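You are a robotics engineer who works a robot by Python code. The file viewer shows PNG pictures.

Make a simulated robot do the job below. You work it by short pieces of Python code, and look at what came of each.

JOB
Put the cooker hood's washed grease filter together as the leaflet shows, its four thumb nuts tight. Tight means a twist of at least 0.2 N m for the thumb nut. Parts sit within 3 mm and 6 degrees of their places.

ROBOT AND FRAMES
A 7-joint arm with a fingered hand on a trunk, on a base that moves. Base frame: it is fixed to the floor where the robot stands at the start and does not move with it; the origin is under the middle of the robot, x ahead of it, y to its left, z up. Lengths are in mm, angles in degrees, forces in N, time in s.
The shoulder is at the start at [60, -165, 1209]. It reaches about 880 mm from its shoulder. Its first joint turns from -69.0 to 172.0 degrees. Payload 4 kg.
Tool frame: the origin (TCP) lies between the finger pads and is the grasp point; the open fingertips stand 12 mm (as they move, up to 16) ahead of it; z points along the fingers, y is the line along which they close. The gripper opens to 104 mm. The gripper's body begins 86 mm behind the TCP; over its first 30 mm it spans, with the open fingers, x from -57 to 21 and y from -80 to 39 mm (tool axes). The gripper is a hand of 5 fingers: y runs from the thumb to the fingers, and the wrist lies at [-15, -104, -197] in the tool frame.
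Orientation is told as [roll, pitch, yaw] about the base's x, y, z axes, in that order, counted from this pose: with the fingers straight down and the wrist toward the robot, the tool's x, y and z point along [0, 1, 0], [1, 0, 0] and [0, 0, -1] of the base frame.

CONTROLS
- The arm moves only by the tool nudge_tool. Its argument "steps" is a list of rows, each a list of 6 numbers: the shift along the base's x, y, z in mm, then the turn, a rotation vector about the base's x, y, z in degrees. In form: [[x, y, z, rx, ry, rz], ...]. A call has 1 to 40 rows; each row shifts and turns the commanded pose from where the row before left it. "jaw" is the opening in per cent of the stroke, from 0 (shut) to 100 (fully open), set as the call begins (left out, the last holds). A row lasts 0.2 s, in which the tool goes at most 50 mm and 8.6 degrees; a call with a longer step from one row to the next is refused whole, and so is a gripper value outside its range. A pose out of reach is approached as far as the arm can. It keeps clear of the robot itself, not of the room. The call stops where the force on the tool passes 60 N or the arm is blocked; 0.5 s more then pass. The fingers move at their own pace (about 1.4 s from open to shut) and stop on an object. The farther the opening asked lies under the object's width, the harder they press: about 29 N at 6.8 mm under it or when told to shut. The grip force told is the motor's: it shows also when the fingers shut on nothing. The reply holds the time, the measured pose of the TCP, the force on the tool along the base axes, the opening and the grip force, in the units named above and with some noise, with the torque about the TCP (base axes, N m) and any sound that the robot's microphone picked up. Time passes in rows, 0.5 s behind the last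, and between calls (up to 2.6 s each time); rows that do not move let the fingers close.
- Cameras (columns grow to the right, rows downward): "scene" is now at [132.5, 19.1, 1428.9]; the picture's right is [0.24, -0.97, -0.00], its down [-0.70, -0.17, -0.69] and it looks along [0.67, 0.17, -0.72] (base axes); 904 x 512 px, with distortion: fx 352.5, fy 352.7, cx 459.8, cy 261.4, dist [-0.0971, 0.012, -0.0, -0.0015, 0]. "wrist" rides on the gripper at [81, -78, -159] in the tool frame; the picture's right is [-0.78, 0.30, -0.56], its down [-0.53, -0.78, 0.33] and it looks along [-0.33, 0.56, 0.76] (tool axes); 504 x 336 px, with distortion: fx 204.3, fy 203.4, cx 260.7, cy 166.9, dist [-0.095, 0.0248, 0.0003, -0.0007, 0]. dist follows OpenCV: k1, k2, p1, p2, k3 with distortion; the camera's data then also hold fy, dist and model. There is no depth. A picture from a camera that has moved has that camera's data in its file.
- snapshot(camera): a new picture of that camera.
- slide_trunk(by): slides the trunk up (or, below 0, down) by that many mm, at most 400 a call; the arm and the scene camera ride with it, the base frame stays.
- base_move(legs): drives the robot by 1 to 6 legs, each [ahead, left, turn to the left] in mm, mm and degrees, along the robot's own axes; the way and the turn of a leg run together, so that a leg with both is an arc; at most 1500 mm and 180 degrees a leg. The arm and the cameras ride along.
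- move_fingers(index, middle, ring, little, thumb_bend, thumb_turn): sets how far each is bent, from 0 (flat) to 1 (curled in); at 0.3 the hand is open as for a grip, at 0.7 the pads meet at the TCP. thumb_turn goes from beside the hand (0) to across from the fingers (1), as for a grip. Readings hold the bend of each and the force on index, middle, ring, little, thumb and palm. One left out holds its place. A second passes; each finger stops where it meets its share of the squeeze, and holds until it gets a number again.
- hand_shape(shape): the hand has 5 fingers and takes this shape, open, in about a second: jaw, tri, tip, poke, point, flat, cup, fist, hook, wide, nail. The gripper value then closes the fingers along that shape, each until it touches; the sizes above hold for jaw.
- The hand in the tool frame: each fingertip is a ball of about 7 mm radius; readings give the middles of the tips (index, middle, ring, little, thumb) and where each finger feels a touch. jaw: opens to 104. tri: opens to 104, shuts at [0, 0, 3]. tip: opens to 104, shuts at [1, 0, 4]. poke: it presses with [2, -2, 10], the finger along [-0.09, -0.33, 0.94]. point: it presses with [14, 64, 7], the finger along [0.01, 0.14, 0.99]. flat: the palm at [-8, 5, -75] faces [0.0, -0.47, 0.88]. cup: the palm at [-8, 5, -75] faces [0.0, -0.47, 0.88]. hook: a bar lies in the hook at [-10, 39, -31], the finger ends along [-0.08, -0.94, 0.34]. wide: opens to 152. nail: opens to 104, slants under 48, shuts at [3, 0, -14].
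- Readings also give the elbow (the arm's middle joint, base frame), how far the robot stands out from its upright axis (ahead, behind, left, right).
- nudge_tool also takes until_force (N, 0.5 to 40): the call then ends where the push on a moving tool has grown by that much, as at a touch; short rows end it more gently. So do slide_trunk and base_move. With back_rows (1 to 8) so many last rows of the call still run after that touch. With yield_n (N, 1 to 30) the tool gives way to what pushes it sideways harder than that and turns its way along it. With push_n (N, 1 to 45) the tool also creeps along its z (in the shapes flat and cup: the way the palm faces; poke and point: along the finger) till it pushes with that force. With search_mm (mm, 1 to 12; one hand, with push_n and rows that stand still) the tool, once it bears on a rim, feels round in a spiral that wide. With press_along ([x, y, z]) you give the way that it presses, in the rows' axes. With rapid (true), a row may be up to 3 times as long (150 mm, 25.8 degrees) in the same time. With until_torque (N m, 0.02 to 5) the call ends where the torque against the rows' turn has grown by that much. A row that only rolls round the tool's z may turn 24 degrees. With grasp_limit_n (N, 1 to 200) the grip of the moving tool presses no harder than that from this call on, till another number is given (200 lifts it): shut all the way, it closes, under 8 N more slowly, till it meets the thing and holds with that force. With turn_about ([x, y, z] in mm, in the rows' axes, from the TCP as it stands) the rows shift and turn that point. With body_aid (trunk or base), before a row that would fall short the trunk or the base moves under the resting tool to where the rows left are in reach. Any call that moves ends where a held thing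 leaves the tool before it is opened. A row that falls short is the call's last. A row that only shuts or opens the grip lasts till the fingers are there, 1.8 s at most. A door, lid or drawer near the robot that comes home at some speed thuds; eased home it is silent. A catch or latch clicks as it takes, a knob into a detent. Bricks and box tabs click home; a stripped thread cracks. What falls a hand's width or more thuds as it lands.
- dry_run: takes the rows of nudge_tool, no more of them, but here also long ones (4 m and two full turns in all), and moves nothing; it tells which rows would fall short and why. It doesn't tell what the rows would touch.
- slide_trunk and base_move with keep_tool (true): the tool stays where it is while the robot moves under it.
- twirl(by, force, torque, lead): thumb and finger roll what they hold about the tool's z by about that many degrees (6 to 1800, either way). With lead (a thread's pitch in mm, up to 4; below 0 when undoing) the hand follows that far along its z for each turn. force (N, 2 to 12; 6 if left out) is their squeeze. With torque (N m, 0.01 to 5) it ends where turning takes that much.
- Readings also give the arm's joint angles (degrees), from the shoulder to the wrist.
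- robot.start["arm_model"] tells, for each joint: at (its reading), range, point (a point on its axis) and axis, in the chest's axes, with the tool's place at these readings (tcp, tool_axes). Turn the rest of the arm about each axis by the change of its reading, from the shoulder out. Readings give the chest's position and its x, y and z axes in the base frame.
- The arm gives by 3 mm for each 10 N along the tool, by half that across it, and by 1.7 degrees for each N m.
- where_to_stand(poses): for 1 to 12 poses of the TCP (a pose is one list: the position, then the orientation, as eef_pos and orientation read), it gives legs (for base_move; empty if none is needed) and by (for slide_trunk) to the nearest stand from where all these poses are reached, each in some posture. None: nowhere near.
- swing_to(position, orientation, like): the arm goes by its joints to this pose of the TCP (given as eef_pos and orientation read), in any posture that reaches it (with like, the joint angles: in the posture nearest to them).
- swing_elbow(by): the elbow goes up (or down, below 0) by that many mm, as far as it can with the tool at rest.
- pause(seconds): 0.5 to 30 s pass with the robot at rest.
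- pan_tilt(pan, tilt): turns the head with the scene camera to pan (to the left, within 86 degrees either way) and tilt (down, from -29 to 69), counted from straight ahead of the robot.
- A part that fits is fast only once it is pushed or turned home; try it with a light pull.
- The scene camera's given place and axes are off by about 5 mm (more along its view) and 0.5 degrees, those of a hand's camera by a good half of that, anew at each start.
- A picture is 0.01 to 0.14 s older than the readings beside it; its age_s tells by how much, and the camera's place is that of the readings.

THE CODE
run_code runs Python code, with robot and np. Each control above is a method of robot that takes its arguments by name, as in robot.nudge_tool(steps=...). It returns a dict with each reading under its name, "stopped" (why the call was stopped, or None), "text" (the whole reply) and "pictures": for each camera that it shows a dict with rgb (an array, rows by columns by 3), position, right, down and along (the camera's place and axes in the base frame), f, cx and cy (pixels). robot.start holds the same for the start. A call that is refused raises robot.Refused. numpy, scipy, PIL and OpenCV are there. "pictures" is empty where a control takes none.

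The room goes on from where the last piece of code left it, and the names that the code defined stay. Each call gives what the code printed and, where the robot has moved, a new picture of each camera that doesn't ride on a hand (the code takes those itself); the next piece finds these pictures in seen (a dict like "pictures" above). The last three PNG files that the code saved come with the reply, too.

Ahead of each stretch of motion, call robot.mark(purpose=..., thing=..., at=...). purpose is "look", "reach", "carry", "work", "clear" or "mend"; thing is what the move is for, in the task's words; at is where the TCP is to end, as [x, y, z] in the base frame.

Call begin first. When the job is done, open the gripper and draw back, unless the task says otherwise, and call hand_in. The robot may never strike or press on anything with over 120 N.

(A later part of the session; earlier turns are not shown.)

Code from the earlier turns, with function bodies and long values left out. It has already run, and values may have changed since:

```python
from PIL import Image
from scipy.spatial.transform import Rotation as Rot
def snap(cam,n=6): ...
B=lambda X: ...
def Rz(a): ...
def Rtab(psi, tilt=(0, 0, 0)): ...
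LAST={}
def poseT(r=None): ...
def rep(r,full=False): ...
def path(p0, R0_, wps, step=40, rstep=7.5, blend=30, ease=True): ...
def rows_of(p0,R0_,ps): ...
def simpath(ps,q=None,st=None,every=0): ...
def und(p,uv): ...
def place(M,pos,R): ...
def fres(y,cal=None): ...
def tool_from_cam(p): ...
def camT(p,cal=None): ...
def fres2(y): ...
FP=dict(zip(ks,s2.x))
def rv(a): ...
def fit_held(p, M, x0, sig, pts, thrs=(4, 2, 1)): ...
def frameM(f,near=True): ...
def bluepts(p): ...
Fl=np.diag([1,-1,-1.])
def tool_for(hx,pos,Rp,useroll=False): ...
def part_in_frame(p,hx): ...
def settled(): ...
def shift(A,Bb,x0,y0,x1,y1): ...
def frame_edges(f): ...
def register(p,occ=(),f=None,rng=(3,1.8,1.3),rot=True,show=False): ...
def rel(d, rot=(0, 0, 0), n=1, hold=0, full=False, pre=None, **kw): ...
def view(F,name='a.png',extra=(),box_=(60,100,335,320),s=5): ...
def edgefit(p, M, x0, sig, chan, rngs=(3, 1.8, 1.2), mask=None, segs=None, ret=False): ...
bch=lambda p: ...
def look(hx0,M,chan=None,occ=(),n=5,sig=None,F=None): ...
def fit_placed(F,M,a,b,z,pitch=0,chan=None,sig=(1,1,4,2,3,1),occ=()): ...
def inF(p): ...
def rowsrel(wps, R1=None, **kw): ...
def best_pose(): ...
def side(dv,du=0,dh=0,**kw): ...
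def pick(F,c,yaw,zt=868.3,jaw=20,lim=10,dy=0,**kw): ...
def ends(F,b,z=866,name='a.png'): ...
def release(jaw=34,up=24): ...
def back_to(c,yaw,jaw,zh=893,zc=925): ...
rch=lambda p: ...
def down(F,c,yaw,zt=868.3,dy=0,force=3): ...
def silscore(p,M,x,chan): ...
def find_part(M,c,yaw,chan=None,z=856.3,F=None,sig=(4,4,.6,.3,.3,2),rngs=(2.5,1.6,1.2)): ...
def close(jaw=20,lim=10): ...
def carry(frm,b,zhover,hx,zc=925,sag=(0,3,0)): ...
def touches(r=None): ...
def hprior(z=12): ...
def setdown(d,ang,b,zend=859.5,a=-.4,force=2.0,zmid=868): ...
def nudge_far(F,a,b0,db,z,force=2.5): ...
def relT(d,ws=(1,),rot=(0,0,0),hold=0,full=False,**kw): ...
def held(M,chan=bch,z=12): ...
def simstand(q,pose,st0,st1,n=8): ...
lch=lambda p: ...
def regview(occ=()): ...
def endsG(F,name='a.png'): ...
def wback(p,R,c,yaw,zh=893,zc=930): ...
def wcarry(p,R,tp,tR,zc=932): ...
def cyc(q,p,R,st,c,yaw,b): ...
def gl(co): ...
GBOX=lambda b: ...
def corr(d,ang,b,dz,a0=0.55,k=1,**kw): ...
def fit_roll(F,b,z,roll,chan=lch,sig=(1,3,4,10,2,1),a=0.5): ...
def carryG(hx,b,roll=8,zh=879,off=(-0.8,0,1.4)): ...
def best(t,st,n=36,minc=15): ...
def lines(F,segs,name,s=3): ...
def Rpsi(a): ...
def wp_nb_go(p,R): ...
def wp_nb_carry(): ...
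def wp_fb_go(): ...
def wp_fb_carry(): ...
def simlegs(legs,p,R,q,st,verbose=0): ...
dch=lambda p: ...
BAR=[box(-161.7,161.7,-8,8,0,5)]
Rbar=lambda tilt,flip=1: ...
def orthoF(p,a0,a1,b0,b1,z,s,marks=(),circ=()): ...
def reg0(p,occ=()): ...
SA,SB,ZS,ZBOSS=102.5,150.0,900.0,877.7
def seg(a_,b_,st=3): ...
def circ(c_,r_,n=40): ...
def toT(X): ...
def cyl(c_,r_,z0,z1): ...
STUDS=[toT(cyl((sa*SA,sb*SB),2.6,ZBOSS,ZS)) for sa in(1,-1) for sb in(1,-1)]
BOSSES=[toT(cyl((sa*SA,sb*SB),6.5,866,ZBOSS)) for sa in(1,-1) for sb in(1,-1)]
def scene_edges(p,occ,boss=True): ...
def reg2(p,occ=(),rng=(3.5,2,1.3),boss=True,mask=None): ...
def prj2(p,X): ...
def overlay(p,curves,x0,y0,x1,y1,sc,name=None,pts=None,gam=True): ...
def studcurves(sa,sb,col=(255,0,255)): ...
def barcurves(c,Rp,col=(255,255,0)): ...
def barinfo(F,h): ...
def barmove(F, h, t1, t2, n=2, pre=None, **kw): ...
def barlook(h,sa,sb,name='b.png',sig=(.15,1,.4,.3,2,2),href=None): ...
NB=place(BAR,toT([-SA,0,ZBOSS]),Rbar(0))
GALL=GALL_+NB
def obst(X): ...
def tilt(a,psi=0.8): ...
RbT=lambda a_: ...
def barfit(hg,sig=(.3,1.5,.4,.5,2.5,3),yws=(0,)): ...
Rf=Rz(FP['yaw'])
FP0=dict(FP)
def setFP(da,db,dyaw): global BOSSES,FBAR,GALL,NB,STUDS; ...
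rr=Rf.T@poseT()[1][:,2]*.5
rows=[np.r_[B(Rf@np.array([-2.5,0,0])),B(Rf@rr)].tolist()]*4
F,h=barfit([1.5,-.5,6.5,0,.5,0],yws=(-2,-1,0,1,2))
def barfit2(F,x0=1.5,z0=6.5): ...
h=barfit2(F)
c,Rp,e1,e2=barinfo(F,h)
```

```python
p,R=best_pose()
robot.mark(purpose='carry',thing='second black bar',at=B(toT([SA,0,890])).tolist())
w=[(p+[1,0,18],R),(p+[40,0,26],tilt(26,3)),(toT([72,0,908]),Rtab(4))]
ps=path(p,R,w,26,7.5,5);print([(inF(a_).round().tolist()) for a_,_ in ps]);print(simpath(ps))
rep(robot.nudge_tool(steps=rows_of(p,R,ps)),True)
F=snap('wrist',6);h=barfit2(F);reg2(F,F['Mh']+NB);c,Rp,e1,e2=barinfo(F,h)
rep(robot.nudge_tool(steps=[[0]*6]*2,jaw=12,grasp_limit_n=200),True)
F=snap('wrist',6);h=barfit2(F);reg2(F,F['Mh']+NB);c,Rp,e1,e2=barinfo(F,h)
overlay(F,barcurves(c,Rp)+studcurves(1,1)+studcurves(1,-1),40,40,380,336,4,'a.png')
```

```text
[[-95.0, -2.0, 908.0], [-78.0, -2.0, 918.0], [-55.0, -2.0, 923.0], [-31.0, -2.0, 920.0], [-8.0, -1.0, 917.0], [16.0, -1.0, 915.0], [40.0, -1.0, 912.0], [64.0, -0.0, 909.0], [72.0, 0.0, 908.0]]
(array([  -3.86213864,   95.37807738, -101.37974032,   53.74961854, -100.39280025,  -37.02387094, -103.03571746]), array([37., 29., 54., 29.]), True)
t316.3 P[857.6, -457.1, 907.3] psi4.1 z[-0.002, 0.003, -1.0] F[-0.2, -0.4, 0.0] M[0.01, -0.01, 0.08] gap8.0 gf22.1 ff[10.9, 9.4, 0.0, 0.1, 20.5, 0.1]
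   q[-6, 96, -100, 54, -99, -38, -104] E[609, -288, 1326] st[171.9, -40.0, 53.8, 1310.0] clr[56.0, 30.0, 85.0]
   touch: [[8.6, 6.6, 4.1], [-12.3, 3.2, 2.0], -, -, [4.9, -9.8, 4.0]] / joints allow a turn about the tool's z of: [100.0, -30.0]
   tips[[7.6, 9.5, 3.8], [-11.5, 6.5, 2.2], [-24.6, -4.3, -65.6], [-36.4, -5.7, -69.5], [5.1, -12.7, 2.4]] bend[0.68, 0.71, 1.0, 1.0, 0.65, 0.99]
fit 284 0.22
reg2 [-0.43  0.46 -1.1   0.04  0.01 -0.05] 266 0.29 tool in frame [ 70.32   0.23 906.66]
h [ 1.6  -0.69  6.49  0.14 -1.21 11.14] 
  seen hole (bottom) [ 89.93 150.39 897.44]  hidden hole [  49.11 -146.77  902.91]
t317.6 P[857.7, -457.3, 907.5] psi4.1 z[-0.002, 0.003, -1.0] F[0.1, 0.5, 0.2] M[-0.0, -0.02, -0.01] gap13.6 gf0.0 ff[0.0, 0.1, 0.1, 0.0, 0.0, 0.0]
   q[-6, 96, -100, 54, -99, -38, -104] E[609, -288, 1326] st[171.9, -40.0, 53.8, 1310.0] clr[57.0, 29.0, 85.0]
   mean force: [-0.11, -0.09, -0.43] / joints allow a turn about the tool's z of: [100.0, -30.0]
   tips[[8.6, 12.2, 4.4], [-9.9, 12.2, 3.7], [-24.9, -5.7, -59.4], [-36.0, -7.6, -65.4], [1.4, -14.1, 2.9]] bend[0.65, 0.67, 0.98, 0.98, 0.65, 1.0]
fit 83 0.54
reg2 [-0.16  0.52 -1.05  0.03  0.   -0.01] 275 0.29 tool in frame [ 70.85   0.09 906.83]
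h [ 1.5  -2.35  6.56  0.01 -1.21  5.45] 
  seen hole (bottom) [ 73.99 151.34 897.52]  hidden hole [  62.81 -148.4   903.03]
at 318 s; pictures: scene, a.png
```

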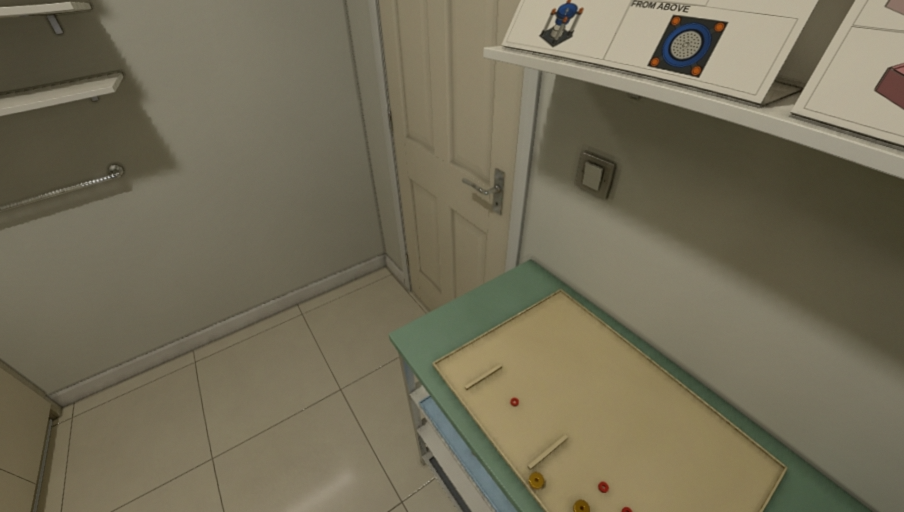

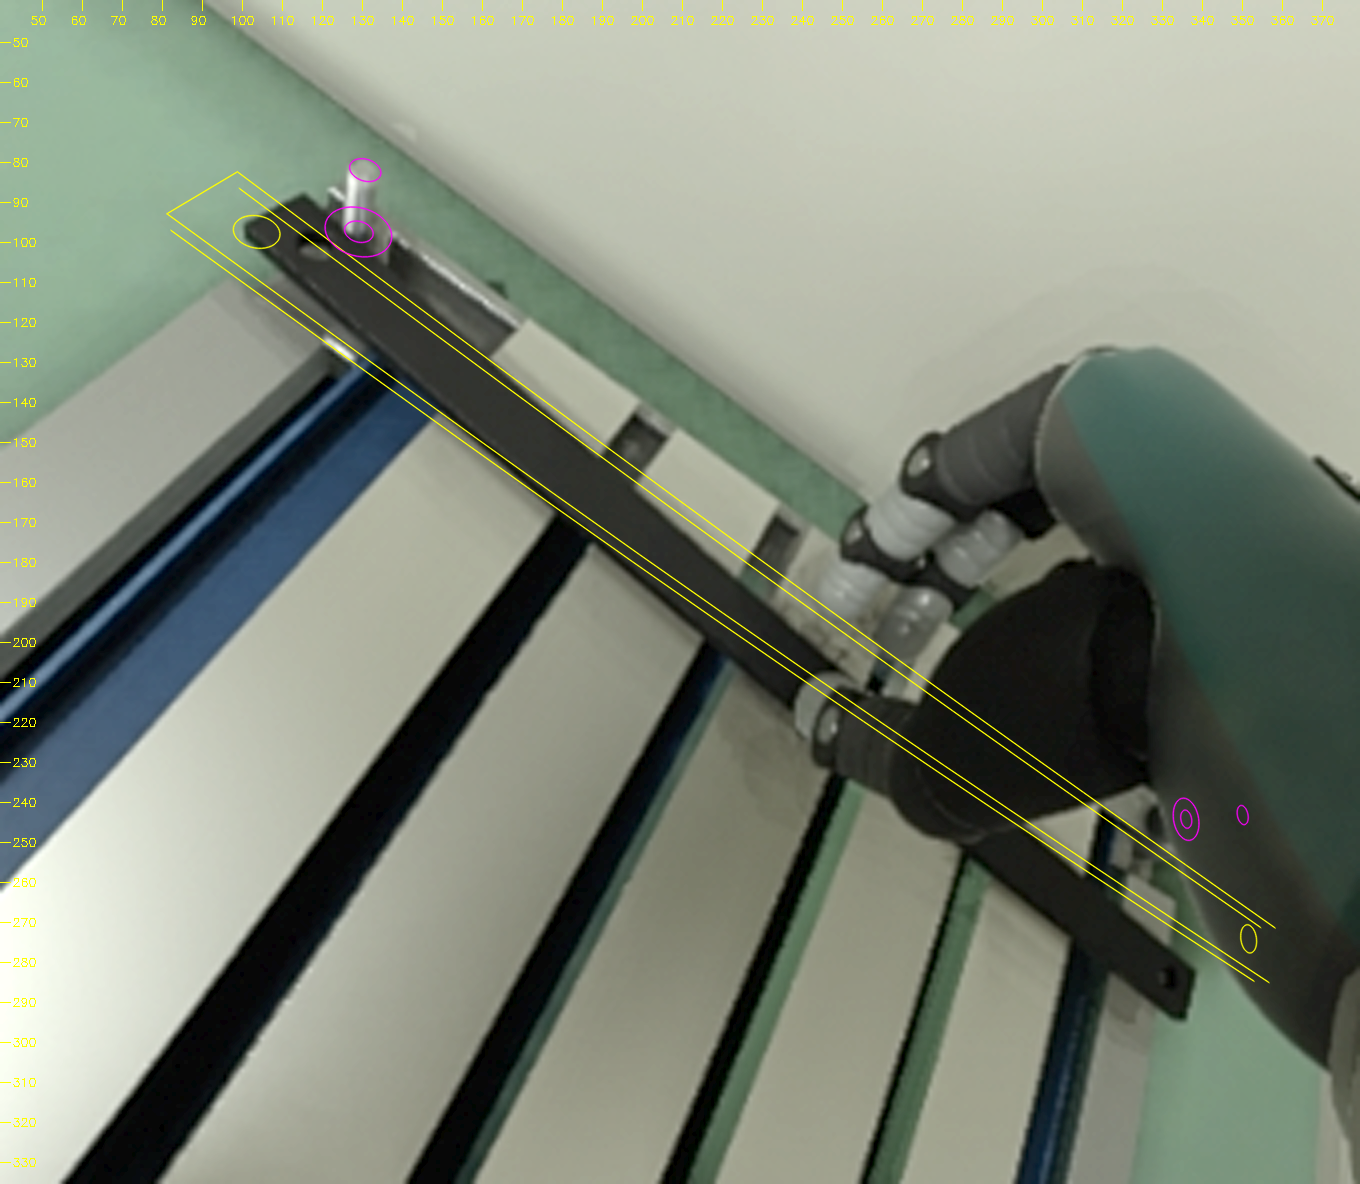

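```python
def backF(p,uv,z):
    o,Rc_=p['cam'];n=und(p,uv)/[p['f'],p['fy']];d=np.c_[n,np.ones(len(n))]@Rc_.T
    return o+d*((z-o[2])/d[:,2])[:,None]
X=backF(F,[(118,101),(331.5,283.7)],882.3);print([inF(x).round(1) for x in X],np.linalg.norm(X[0]-X[1]))
def barlying(F,c,yaw):
    t,R=F['tool'];h0=np.r_[R.T@(np.r_[c[:2],877.3]-t),np.degrees(Rot.from_matrix(R.T@Rz(yaw)@Fl).as_rotvec())]
    h,n,sd=edgefit(F,BAR,h0,np.array([2,2,.3,.1,.1,1]),dch(F),rngs=(3,2,1.5,1.2));c=t+R@h[:3];Rp=R@rv(h[3:])@Fl;yaw=np.degrees(np.arctan2(Rp[1,0],Rp[0,0]))
    print('lying',inF(c).round(2),round(yaw,2),n,sd,'in hand',h.round(2));return c,Rp,yaw,h
d_=X[0]-X[1];c,Rp,yaw,h=barlying(F,X.mean(0),np.degrees(np.arctan2(d_[1],d_[0])))
reg2(F,place(BAR,c,Rp)+NB);c,Rp,yaw,h=barlying(F,c,yaw)
overlay(F,barcurves(c,Rp)+studcurves(1,1)+studcurves(1,-1),40,40,380,336,4,'a.png',pts=F['regpts'])
```

```text
[array([ 89.9, 151.7, 882.3]), array([  49.7, -147.3,  882.3])] 301.6565796633002
lying [ 69.93   2.65 877.57] 82.96 304 0.22 in hand [ 2.53 -0.74 29.27 -0.08 -0.19 11.09]
reg2 [ 0.04  0.54 -1.11  0.03  0.01  0.03] 294 0.29 tool in frame [ 71.08   0.14 906.77]
lying [ 70.13   2.7  877.56] 83.0 304 0.22 in hand [ 2.54 -0.76 29.22 -0.09 -0.19 11.09]
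at 318 s; pictures: a.png
```

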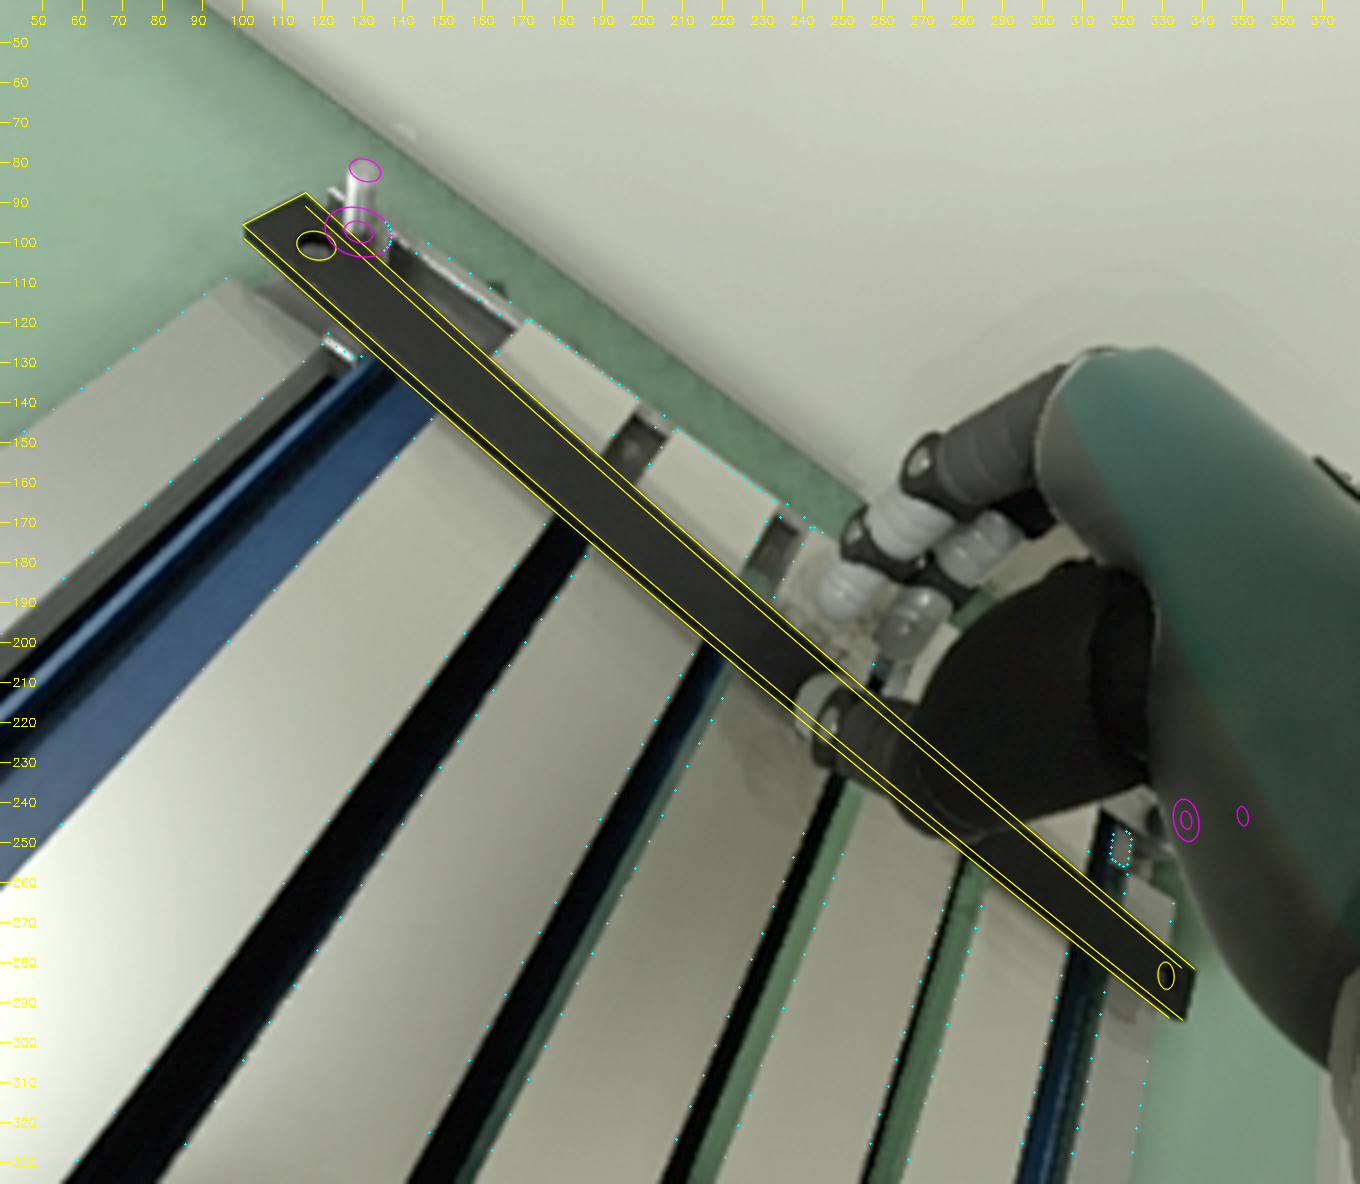

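```python
robot.mark(purpose='mend',thing='second black bar, lying on the channels',at=B(np.r_[c[:2],888.3]).tolist())
t,R=F['tool'];Rg=Rtab(yaw-90);tg=np.r_[c[:2],0]+Rg@[0,.6,0]
ps=[(tg+[0,0,903],Rot.from_matrix([R,Rg]).mean().as_matrix()),(tg+[0,0,897],Rg),(tg+[0,0,892],Rg),(tg+[0,0,889.5],Rg),(tg+[0,0,888],Rg),(tg+[0,0,886.8],Rg)]
rep(robot.nudge_tool(steps=rows_of(t,R,ps)+[[0]*6]*2,jaw=23,until_force=3.5),True)
F=snap('wrist',6);reg2(F,place(BAR,c,Rp)+NB);c,Rp,yaw,h=barlying(F,c,yaw)
```

```text
t319.2 P[858.5, -456.8, 891.7] psi-7.1 z[0.002, 0.002, -1.0] F[0.2, -0.6, 1.1] M[0.05, 0.0, 0.0] gap25.1 gf0.0 ff[0.1, 0.0, 0.0, 0.0, 0.4, 0.0]
   q[-4, 96, -98, 58, -93, -27, -104] E[608, -288, 1329] st[171.8, -39.8, 53.8, 1310.0] clr[49.0, 31.0, 84.0]
   STOP stopped in row 5: the force on the tool changed by as much as was asked; the commanded pose now lies on the row's line, as far along as the tool got
   touch: [-, -, -, -, [4.2, -23.0, 12.2]] / joints allow a turn about the tool's z of: [20.0, -40.0] / stopped in row 5: the force on the tool changed by as much as was asked; the commanded pose now lies on the row's line, as far along as the tool got
   tips[[9.1, 18.7, 4.3], [-8.7, 19.0, 4.2], [-25.1, -6.5, -56.2], [-36.2, -7.7, -61.3], [-0.5, -20.6, 3.0]] bend[0.61, 0.61, 0.95, 0.96, 0.6, 1.0]
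reg2 [-1.59  0.47 -0.5  -0.04  0.01 -0.04] 251 0.28 tool in frame [ 70.74   1.58 890.69]
lying [ 70.04   2.98 877.33] 82.95 242 0.15 in hand [ 1.27 -0.9  13.35  0.1  -0.07 -0.1 ]
at 319 s; pictures: scene
```

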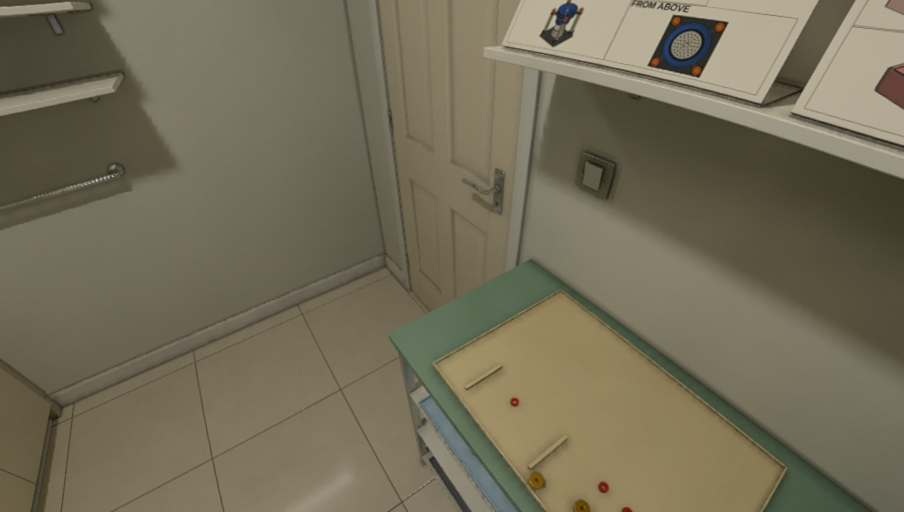

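```python
ex=Rf_=Rz(FP['yaw']).T@Rp[:,0]
d1=ex*15.3+[-.3,0,0]
rows=[np.r_[B(Rz(FP['yaw'])@np.array(x,float)),0,0,0].tolist() for x in (d1*.3+[0,0,1.5],d1*.45,d1*.25+[0,0,-.8],[0,0,-1.6],[0,0,-1],[0,0,-.8])]
rep(robot.nudge_tool(steps=rows+[[0]*6],until_force=3),True)
F=snap('wrist',6);reg2(F,place(BAR,c,Rp)+NB);c,Rp,yaw,h=barlying(F,c,yaw)
```

```text
t321.1 P[859.3, -441.6, 889.6] psi-7.1 z[0.002, -0.0, -1.0] F[-0.5, -0.9, 1.0] M[0.0, 0.02, 0.01] gap23.1 gf4.1 ff[0.9, 1.7, 0.0, 0.0, 3.0, 0.0]
   q[-3, 97, -96, 61, -91, -25, -108] E[609, -287, 1334] st[171.5, -39.6, 53.7, 1310.0] clr[50.0, 29.0, 79.0]
   touch: [[8.0, 9.3, 3.8], [-10.5, 10.2, 6.0], -, -, [0.2, -8.3, 5.8]] / joints allow a turn about the tool's z of: [20.0, -40.0]
   tips[[7.8, 15.8, 2.3], [-8.4, 15.1, 1.2], [-24.6, -7.5, -59.6], [-35.8, -6.6, -66.0], [1.3, -12.7, 0.8]] bend[0.66, 0.65, 0.98, 0.99, 0.62, 1.0]
reg2 [-1.54 -1.24 -0.28 -0.03  0.01 -0.05] 232 0.28 tool in frame [ 72.02  16.6  888.66]
lying [ 71.98   2.81 877.34] 83.14 232 0.17 in hand [-13.67   1.82  11.31   0.12  -0.06  -0.27]
at 321 s; pictures: scene
```

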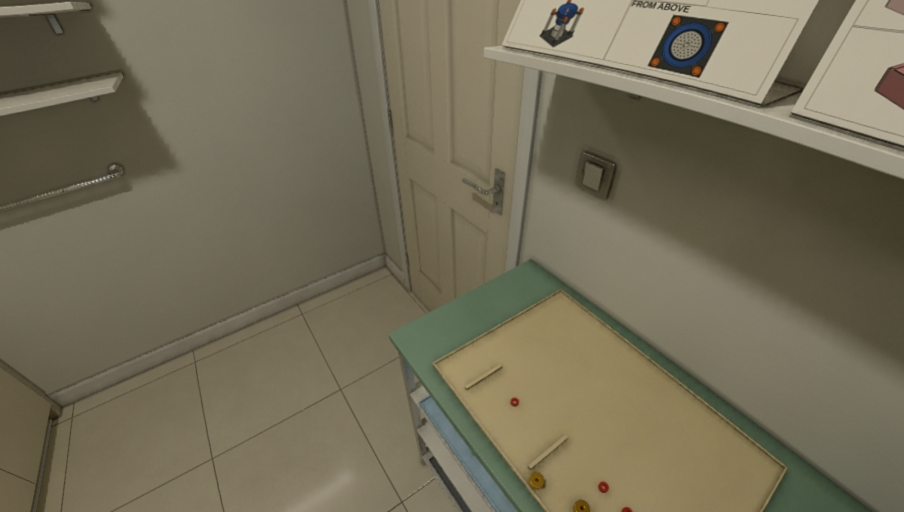

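```python
print(LAST['text'])
a=overlay(F,barcurves(c,Rp),215,150,305,250,8);b=overlay(F,[],215,150,305,250,8);Image.fromarray(np.hstack([a,b])).save('a.png')
```

```text
t: 321.1
eef_pos: [900.8, -349.4, 889.6]
orientation: [0.0, -0.1, -1.1]
contact_force: [-0.4, -0.9, 1.0]
ft_torque: [0.0, 0.02, 0.01]
finger_gap: 23.1
finger_force: 4.1
shape: tri
bend: [0.66, 0.65, 0.98, 0.99, 0.62, 1.0]
finger forces: [0.9, 1.7, 0.0, 0.0, 3.0, 0.0]
fingertips: [[7.8, 15.8, 2.3], [-8.4, 15.1, 1.2], [-24.6, -7.5, -59.6], [-35.8, -6.6, -66.0], [1.3, -12.7, 0.8]]
touch: [[8.0, 9.3, 3.8], [-10.5, 10.2, 6.0], -, -, [0.2, -8.3, 5.8]]
joint angles: [-2.9, 97.4, -95.9, 61.4, -91.2, -24.8, -108.0]
elbow: [635.6, -221.4, 1333.6]
joints allow a turn about the tool's z of: [20.0, -40.0]
trunk travel left (down, up): [-806.0, 104.0]
robot x, y, heading: [169.3, -18.1, 59.9]
stands out: [240.0, 240.0, 240.0, 855.0]
chest position: [174.7, -21.5, 1310.0]
chest axes: [[0.5038, 0.8638, 0.0], [-0.8638, 0.5038, 0.0049], [0.0042, -0.0025, 1.0]]
head pan, tilt: [0.3, 39.5]
at 321 s; pictures: a.png
```

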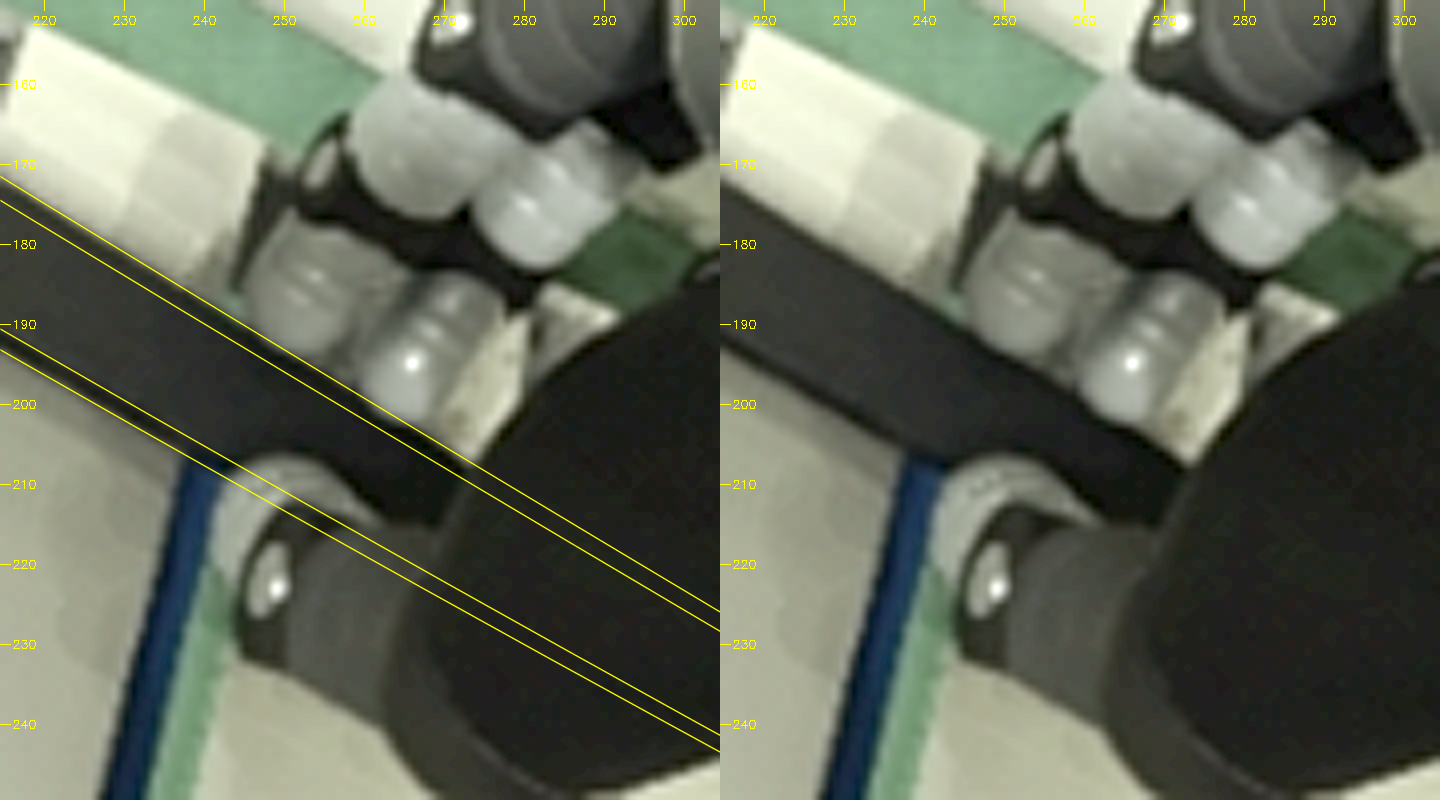

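```python
rep(robot.nudge_tool(steps=[np.r_[B([1.5,0,0]),0,0,0].tolist()]+[[0]*6]*2,jaw=30,grasp_limit_n=12),True)
F=snap('wrist',6);reg2(F,place(BAR,c,Rp)+NB);c,Rp,yaw,h=barlying(F,c,yaw)
a=overlay(F,barcurves(c,Rp),215,150,305,250,8);b=overlay(F,[],215,150,305,250,8);Image.fromarray(np.hstack([a,b])).save('a.png')
```

```text
t322.2 P[861.1, -441.2, 891.2] psi-7.1 z[0.002, -0.0, -1.0] F[1.5, -0.1, 2.9] M[0.0, 0.01, 0.01] gap28.9 gf0.1 ff[0.0, 1.1, 0.0, 0.1, 1.9, 0.0]
   q[-3, 97, -96, 61, -92, -25, -107] E[609, -285, 1333] st[171.4, -39.4, 53.8, 1310.1] clr[50.0, 28.0, 80.0]
   mean force: [-0.14, -0.18, 2.43] / touch: [-, [-13.5, 15.4, 10.3], -, -, [-0.9, -16.3, 10.0]] / joints allow a turn about the tool's z of: [20.0, -40.0]
   tips[[7.7, 18.0, 1.9], [-9.0, 18.4, 2.6], [-25.8, -6.7, -60.0], [-35.8, -6.6, -66.0], [1.9, -14.7, 1.2]] bend[0.63, 0.63, 0.98, 0.99, 0.6, 1.0]
reg2 [-0.7  -0.33 -1.3  -0.01  0.01  0.  ] 234 0.28 tool in frame [ 73.43  16.09 888.51]
lying [ 72.24   2.62 877.33] 83.2 229 0.18 in hand [-13.51   0.65  11.18   0.1   -0.01  -0.39]
at 322 s; pictures: scene, a.png
```

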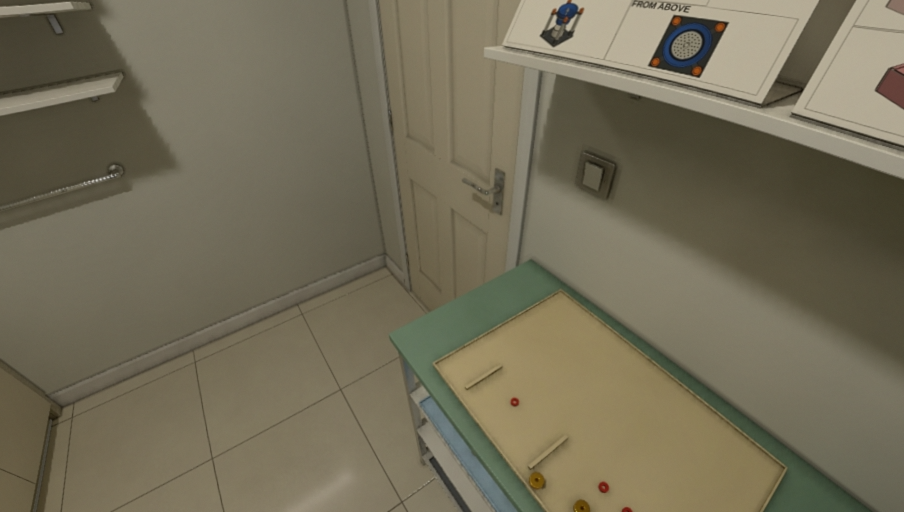

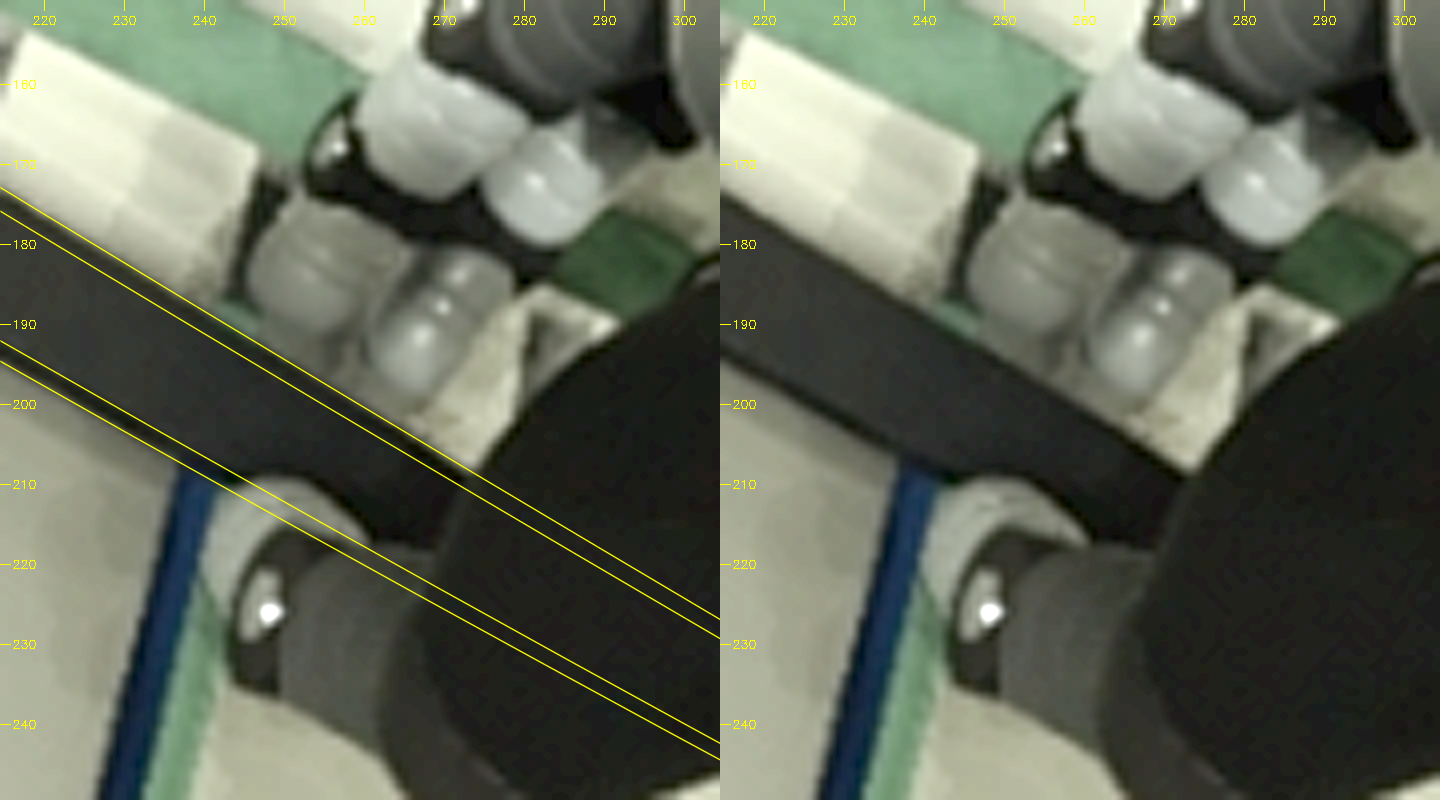

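```python
r=rep(robot.nudge_tool(steps=[[0]*6]*3,jaw=0,grasp_limit_n=8,push_n=3),True)
F=snap('wrist',6);reg2(F,place(BAR,c,Rp)+NB)
t,R=F['tool'];hx,n,sd=edgefit(F,BAR,h,np.array([1,2,1,3,.3,2]),dch(F),rngs=(4,2.5,1.5,1.2));print(n,sd);c,Rp,e1,e2=barinfo(F,hx)
a=overlay(F,barcurves(c,Rp),215,150,305,250,8);b=overlay(F,[],215,150,305,250,8);Image.fromarray(np.hstack([a,b])).save('a.png')
```

```text
t323.4 P[861.6, -441.1, 892.6] psi-7.1 z[0.003, -0.0, -1.0] F[-0.9, 0.5, 4.4] M[-0.01, 0.09, -0.02] gap11.9 gf8.1 ff[1.4, 2.4, 0.0, 0.0, 5.0, 0.0]
   q[-3, 97, -96, 61, -92, -25, -107] E[611, -287, 1334] st[171.6, -39.0, 53.7, 1311.3] clr[52.0, 28.0, 79.0]
   mean force: [0.34, 0.05, 4.95] / touch: [[9.4, 6.4, 6.0], [-11.0, 7.8, 8.7], -, -, [1.1, -13.6, 8.3]] / joints allow a turn about the tool's z of: [20.0, -40.0]
   tips[[8.9, 11.7, 4.2], [-8.7, 11.3, 3.7], [-24.8, -6.9, -56.0], [-36.4, -8.0, -61.8], [-0.2, -15.2, 3.4]] bend[0.66, 0.66, 0.95, 0.96, 0.64, 1.0]
reg2 [-1.97 -0.11 -1.46 -0.03  0.01 -0.02] 234 0.28 tool in frame [ 74.25  16.03 890.39]
228 0.19
h [-13.84  -1.58  11.85   0.63  -0.11  -0.26] 
  seen hole (bottom) [ 90.64 151.23 878.34]  hidden hole [  51.   -146.14  878.72]
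at 323 s; pictures: scene, a.png
```

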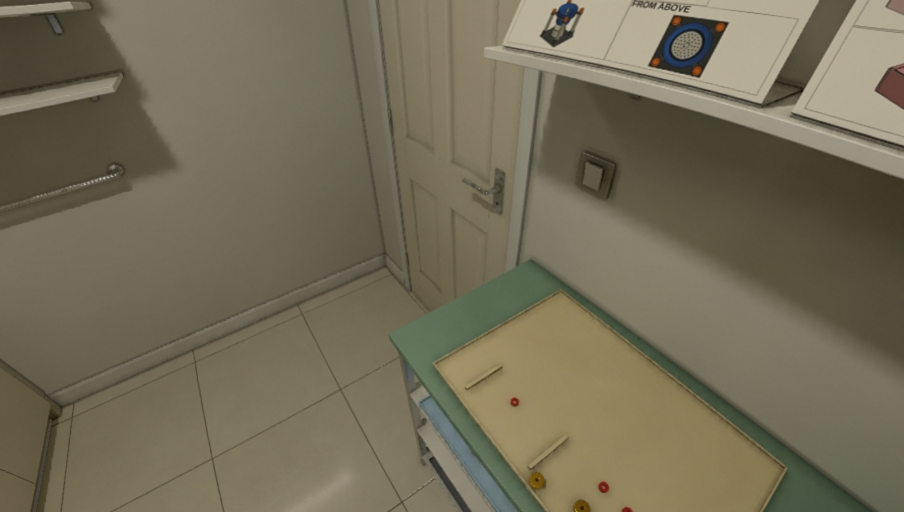

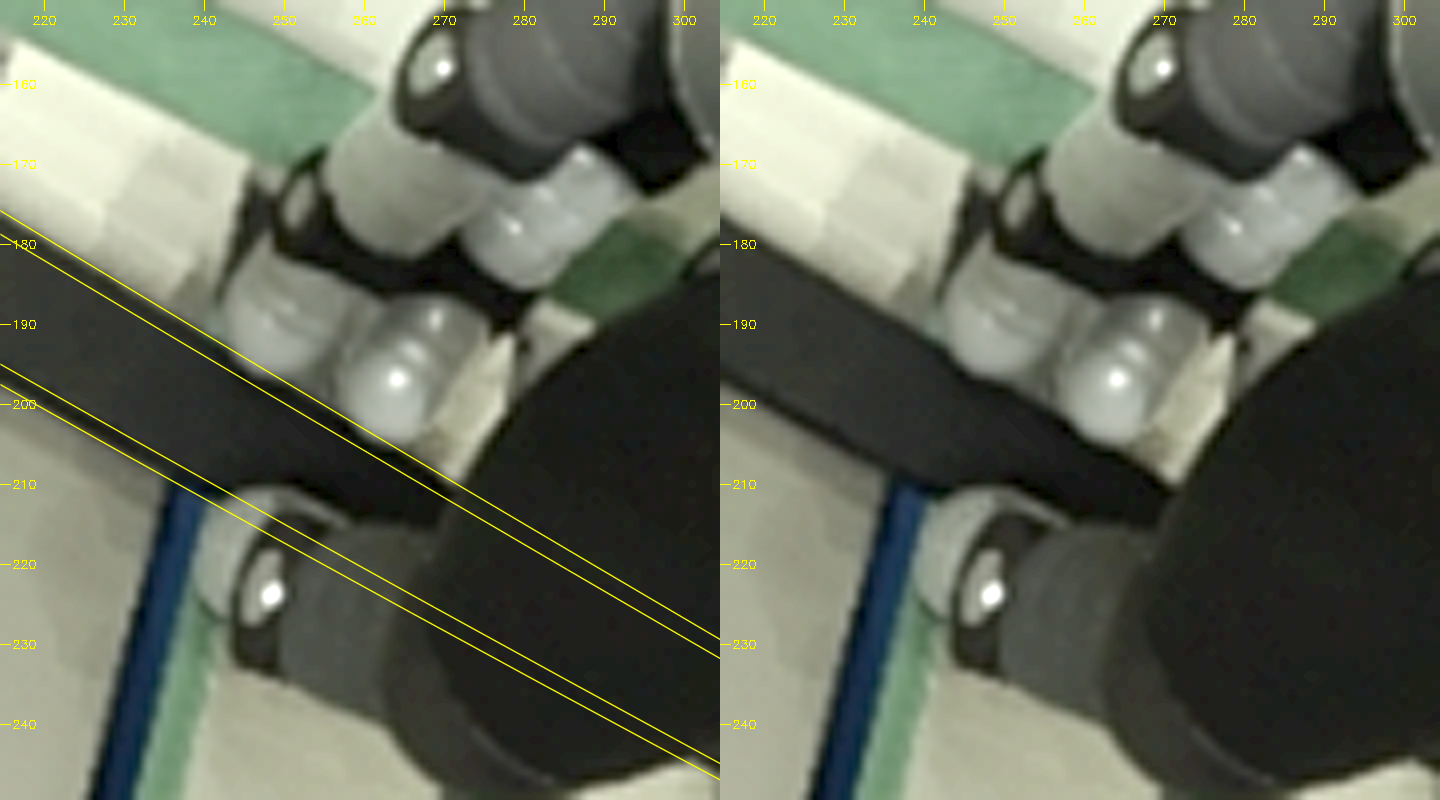

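```python
rep(robot.nudge_tool(steps=[[0]*6]*2,jaw=0,grasp_limit_n=12),True)
rep(robot.nudge_tool(steps=[[0,0,2,0,0,0],[0,0,3,0,0,0],[0,0,3,0,0,0],[0]*6,[0]*6]),True)
F=snap('wrist',6);reg2(F,place(BAR,c,Rp)+NB)
t,R=F['tool'];h,n,sd=edgefit(F,BAR,hx,np.array([.3,2,1,3,2,2]),dch(F),rngs=(5,4,2.5,1.5,1.2));print(n,sd);c,Rp,e1,e2=barinfo(F,h)
overlay(F,barcurves(c,Rp)+studcurves(1,1)+studcurves(1,-1),60,40,380,336,4,'a.png')
```

```text
t324.1 P[861.1, -440.4, 891.6] psi-7.1 z[0.003, -0.0, -1.0] F[-1.4, -0.3, 3.6] M[-0.02, 0.04, 0.0] gap12.0 gf5.2 ff[2.1, 3.2, 0.0, 0.1, 5.9, 0.0]
   q[-3, 97, -96, 61, -92, -25, -107] E[611, -287, 1334] st[171.3, -38.9, 53.8, 1311.4] clr[51.0, 28.0, 79.0]
   mean force: [-0.76, 0.11, 3.29] / touch: [[8.8, 7.4, 6.0], [-8.6, 7.2, 6.8], -, -, [0.2, -10.5, 6.2]] / joints allow a turn about the tool's z of: [20.0, -40.0]
   tips[[8.9, 11.7, 4.2], [-8.2, 11.7, 3.6], [-25.0, -6.7, -60.9], [-36.3, -6.7, -66.3], [-0.2, -13.4, 2.8]] bend[0.66, 0.66, 0.99, 0.99, 0.65, 1.0]
t325.4 P[861.6, -441.2, 898.8] psi-7.1 z[0.002, -0.0, -1.0] F[-0.1, -0.2, -0.5] M[0.0, 0.0, 0.02] gap1.0 gf1.2 ff[0.0, 0.0, 0.1, 0.1, 0.0, 0.0]
   q[-3, 98, -96, 62, -92, -25, -107] E[610, -284, 1341] st[171.6, -40.1, 53.8, 1311.4] clr[55.0, 29.0, 74.0]
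   STOP stopped in row 5: the held thing left the tool; the commanded pose is now the measured one
   mean force: [-0.57, 0.37, -0.11] / joints allow a turn about the tool's z of: [20.0, -40.0] / stopped in row 5: the held thing left the tool; the commanded pose is now the measured one
   tips[[8.8, 7.5, 3.8], [-10.0, 5.6, 3.6], [-24.8, -7.0, -54.8], [-36.0, -8.3, -61.7], [-0.1, -8.2, 3.7]] bend[0.7, 0.7, 0.95, 0.96, 0.69, 1.0]
reg2 [-0.85 -0.3  -0.95 -0.03  0.01  0.01] 246 0.28 tool in frame [ 73.64  16.17 896.5 ]
220 0.21
h [-13.84  -4.16  12.86   2.73  -1.98   0.21] 
  seen hole (bottom) [ 88.52 151.47 878.45]  hidden hole [  46.81 -145.43  888.8 ]
at 325 s; pictures: scene, a.png
```

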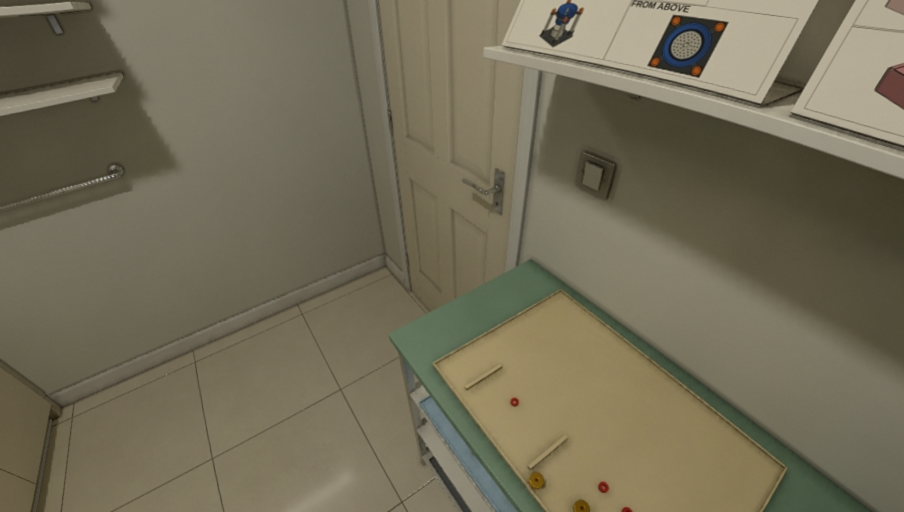

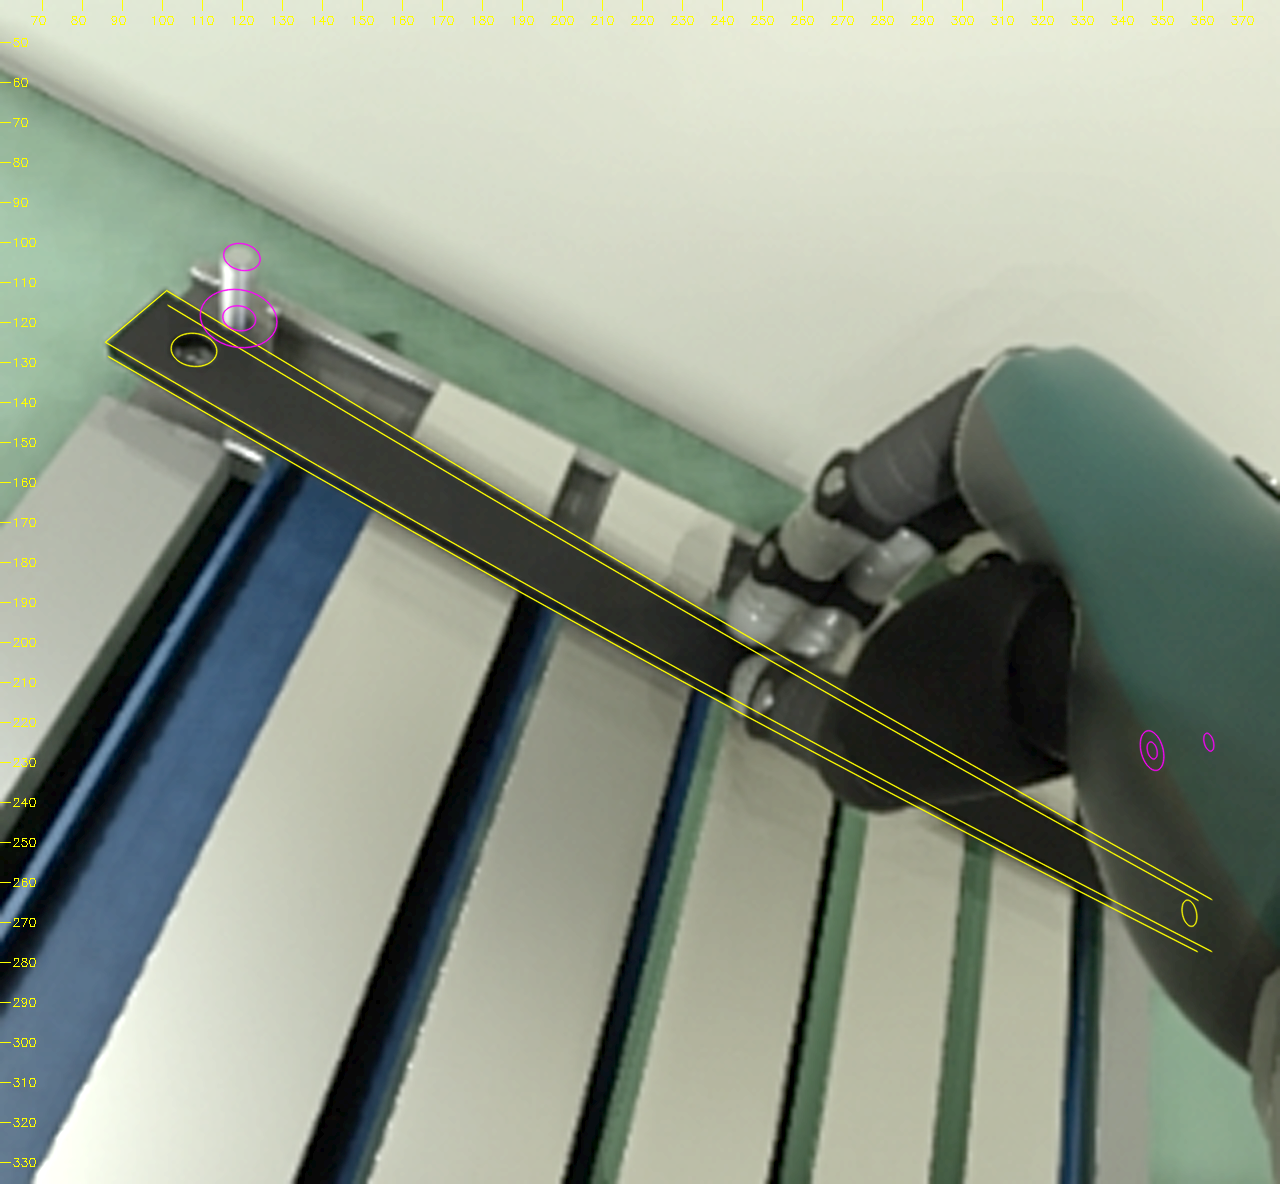

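```python
TRI0=F
relT([-1.8,-13,12],ws=(.5,.5))
r=rep(robot.hand_shape(shape='nail'),True)
r=rep(robot.nudge_tool(steps=[[0,0,-3,0,0,0]]*2+[[0]*6]*2,jaw=25,grasp_limit_n=5),True)
F=snap('wrist',6);reg2(F,place(BAR,c,Rp)+NB);c,Rp,yaw,h=barlying(F,toT([70.8,2.6,0]),83.2);NAIL25=F
a=overlay(TRI0,[],225,115,335,255,6);b=overlay(F,[],225,115,335,255,6);Image.fromarray(np.hstack([a,b])).save('a.png')
```

```text
t326.5 P[859.5, -453.6, 910.1] psi-7.1 z[0.002, -0.0, -1.0] F[-0.5, -0.1, -0.1] M[0.02, -0.01, -0.01] gap0.1 gf11.8 ff[0.0, 0.1, 0.0, 0.0, 0.0, 0.0]
   q[-4, 99, -97, 61, -94, -27, -103] E[608, -284, 1345] st[171.6, -40.2, 53.8, 1311.4] clr[60.0, 29.0, 72.0]
   joints allow a turn about the tool's z of: [20.0, -40.0]
t327.4 P[859.3, -454.2, 909.5] psi-7.1 z[0.002, 0.002, -1.0] F[0.2, 0.8, -0.5] M[0.0, 0.0, 0.04] gap98.5 gf0.1 ff[0.0, 0.0, 0.0, 0.1, 0.0, 0.0]
   q[-4, 99, -97, 61, -94, -27, -104] E[610, -286, 1345] st[171.5, -40.2, 53.8, 1311.4] clr[60.0, 30.0, 72.0]
   tips[[0.2, 57.9, 2.8], [-8.8, -4.7, -46.3], [-25.7, -6.0, -56.2], [-36.2, -8.2, -63.2], [0.3, -55.2, 2.8]] bend[0.31, 0.92, 0.96, 0.97, 0.32, 0.98]
t329.4 P[859.1, -453.0, 904.0] psi-7.1 z[0.002, -0.0, -1.0] F[0.0, 0.3, 0.0] M[0.01, 0.01, 0.01] gap27.6 gf0.6 ff[0.1, 0.0, 0.0, 0.0, 0.1, 0.0]
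   q[-4, 98, -97, 61, -93, -27, -104] E[607, -285, 1340] st[171.6, -40.1, 53.8, 1311.4] clr[56.0, 30.0, 75.0]
   mean force: [0.1, 0.19, -0.02] / joints allow a turn about the tool's z of: [20.0, -40.0]
   tips[[3.4, 18.9, -13.8], [-8.3, -3.9, -48.0], [-25.7, -6.0, -56.2], [-36.8, -7.8, -62.1], [1.9, -21.7, -16.0]] bend[0.71, 0.94, 0.96, 0.96, 0.5, 1.0]
reg2 [-0.56  0.07 -1.29 -0.01  0.   -0.13] 254 0.28 tool in frame [ 71.82   4.35 902.64]
lying [ 70.81   3.03 877.32] 83.44 251 0.2 in hand [-1.45 -0.84 25.31  0.07 -0.03 -0.59]
at 329 s; pictures: scene, a.png
```

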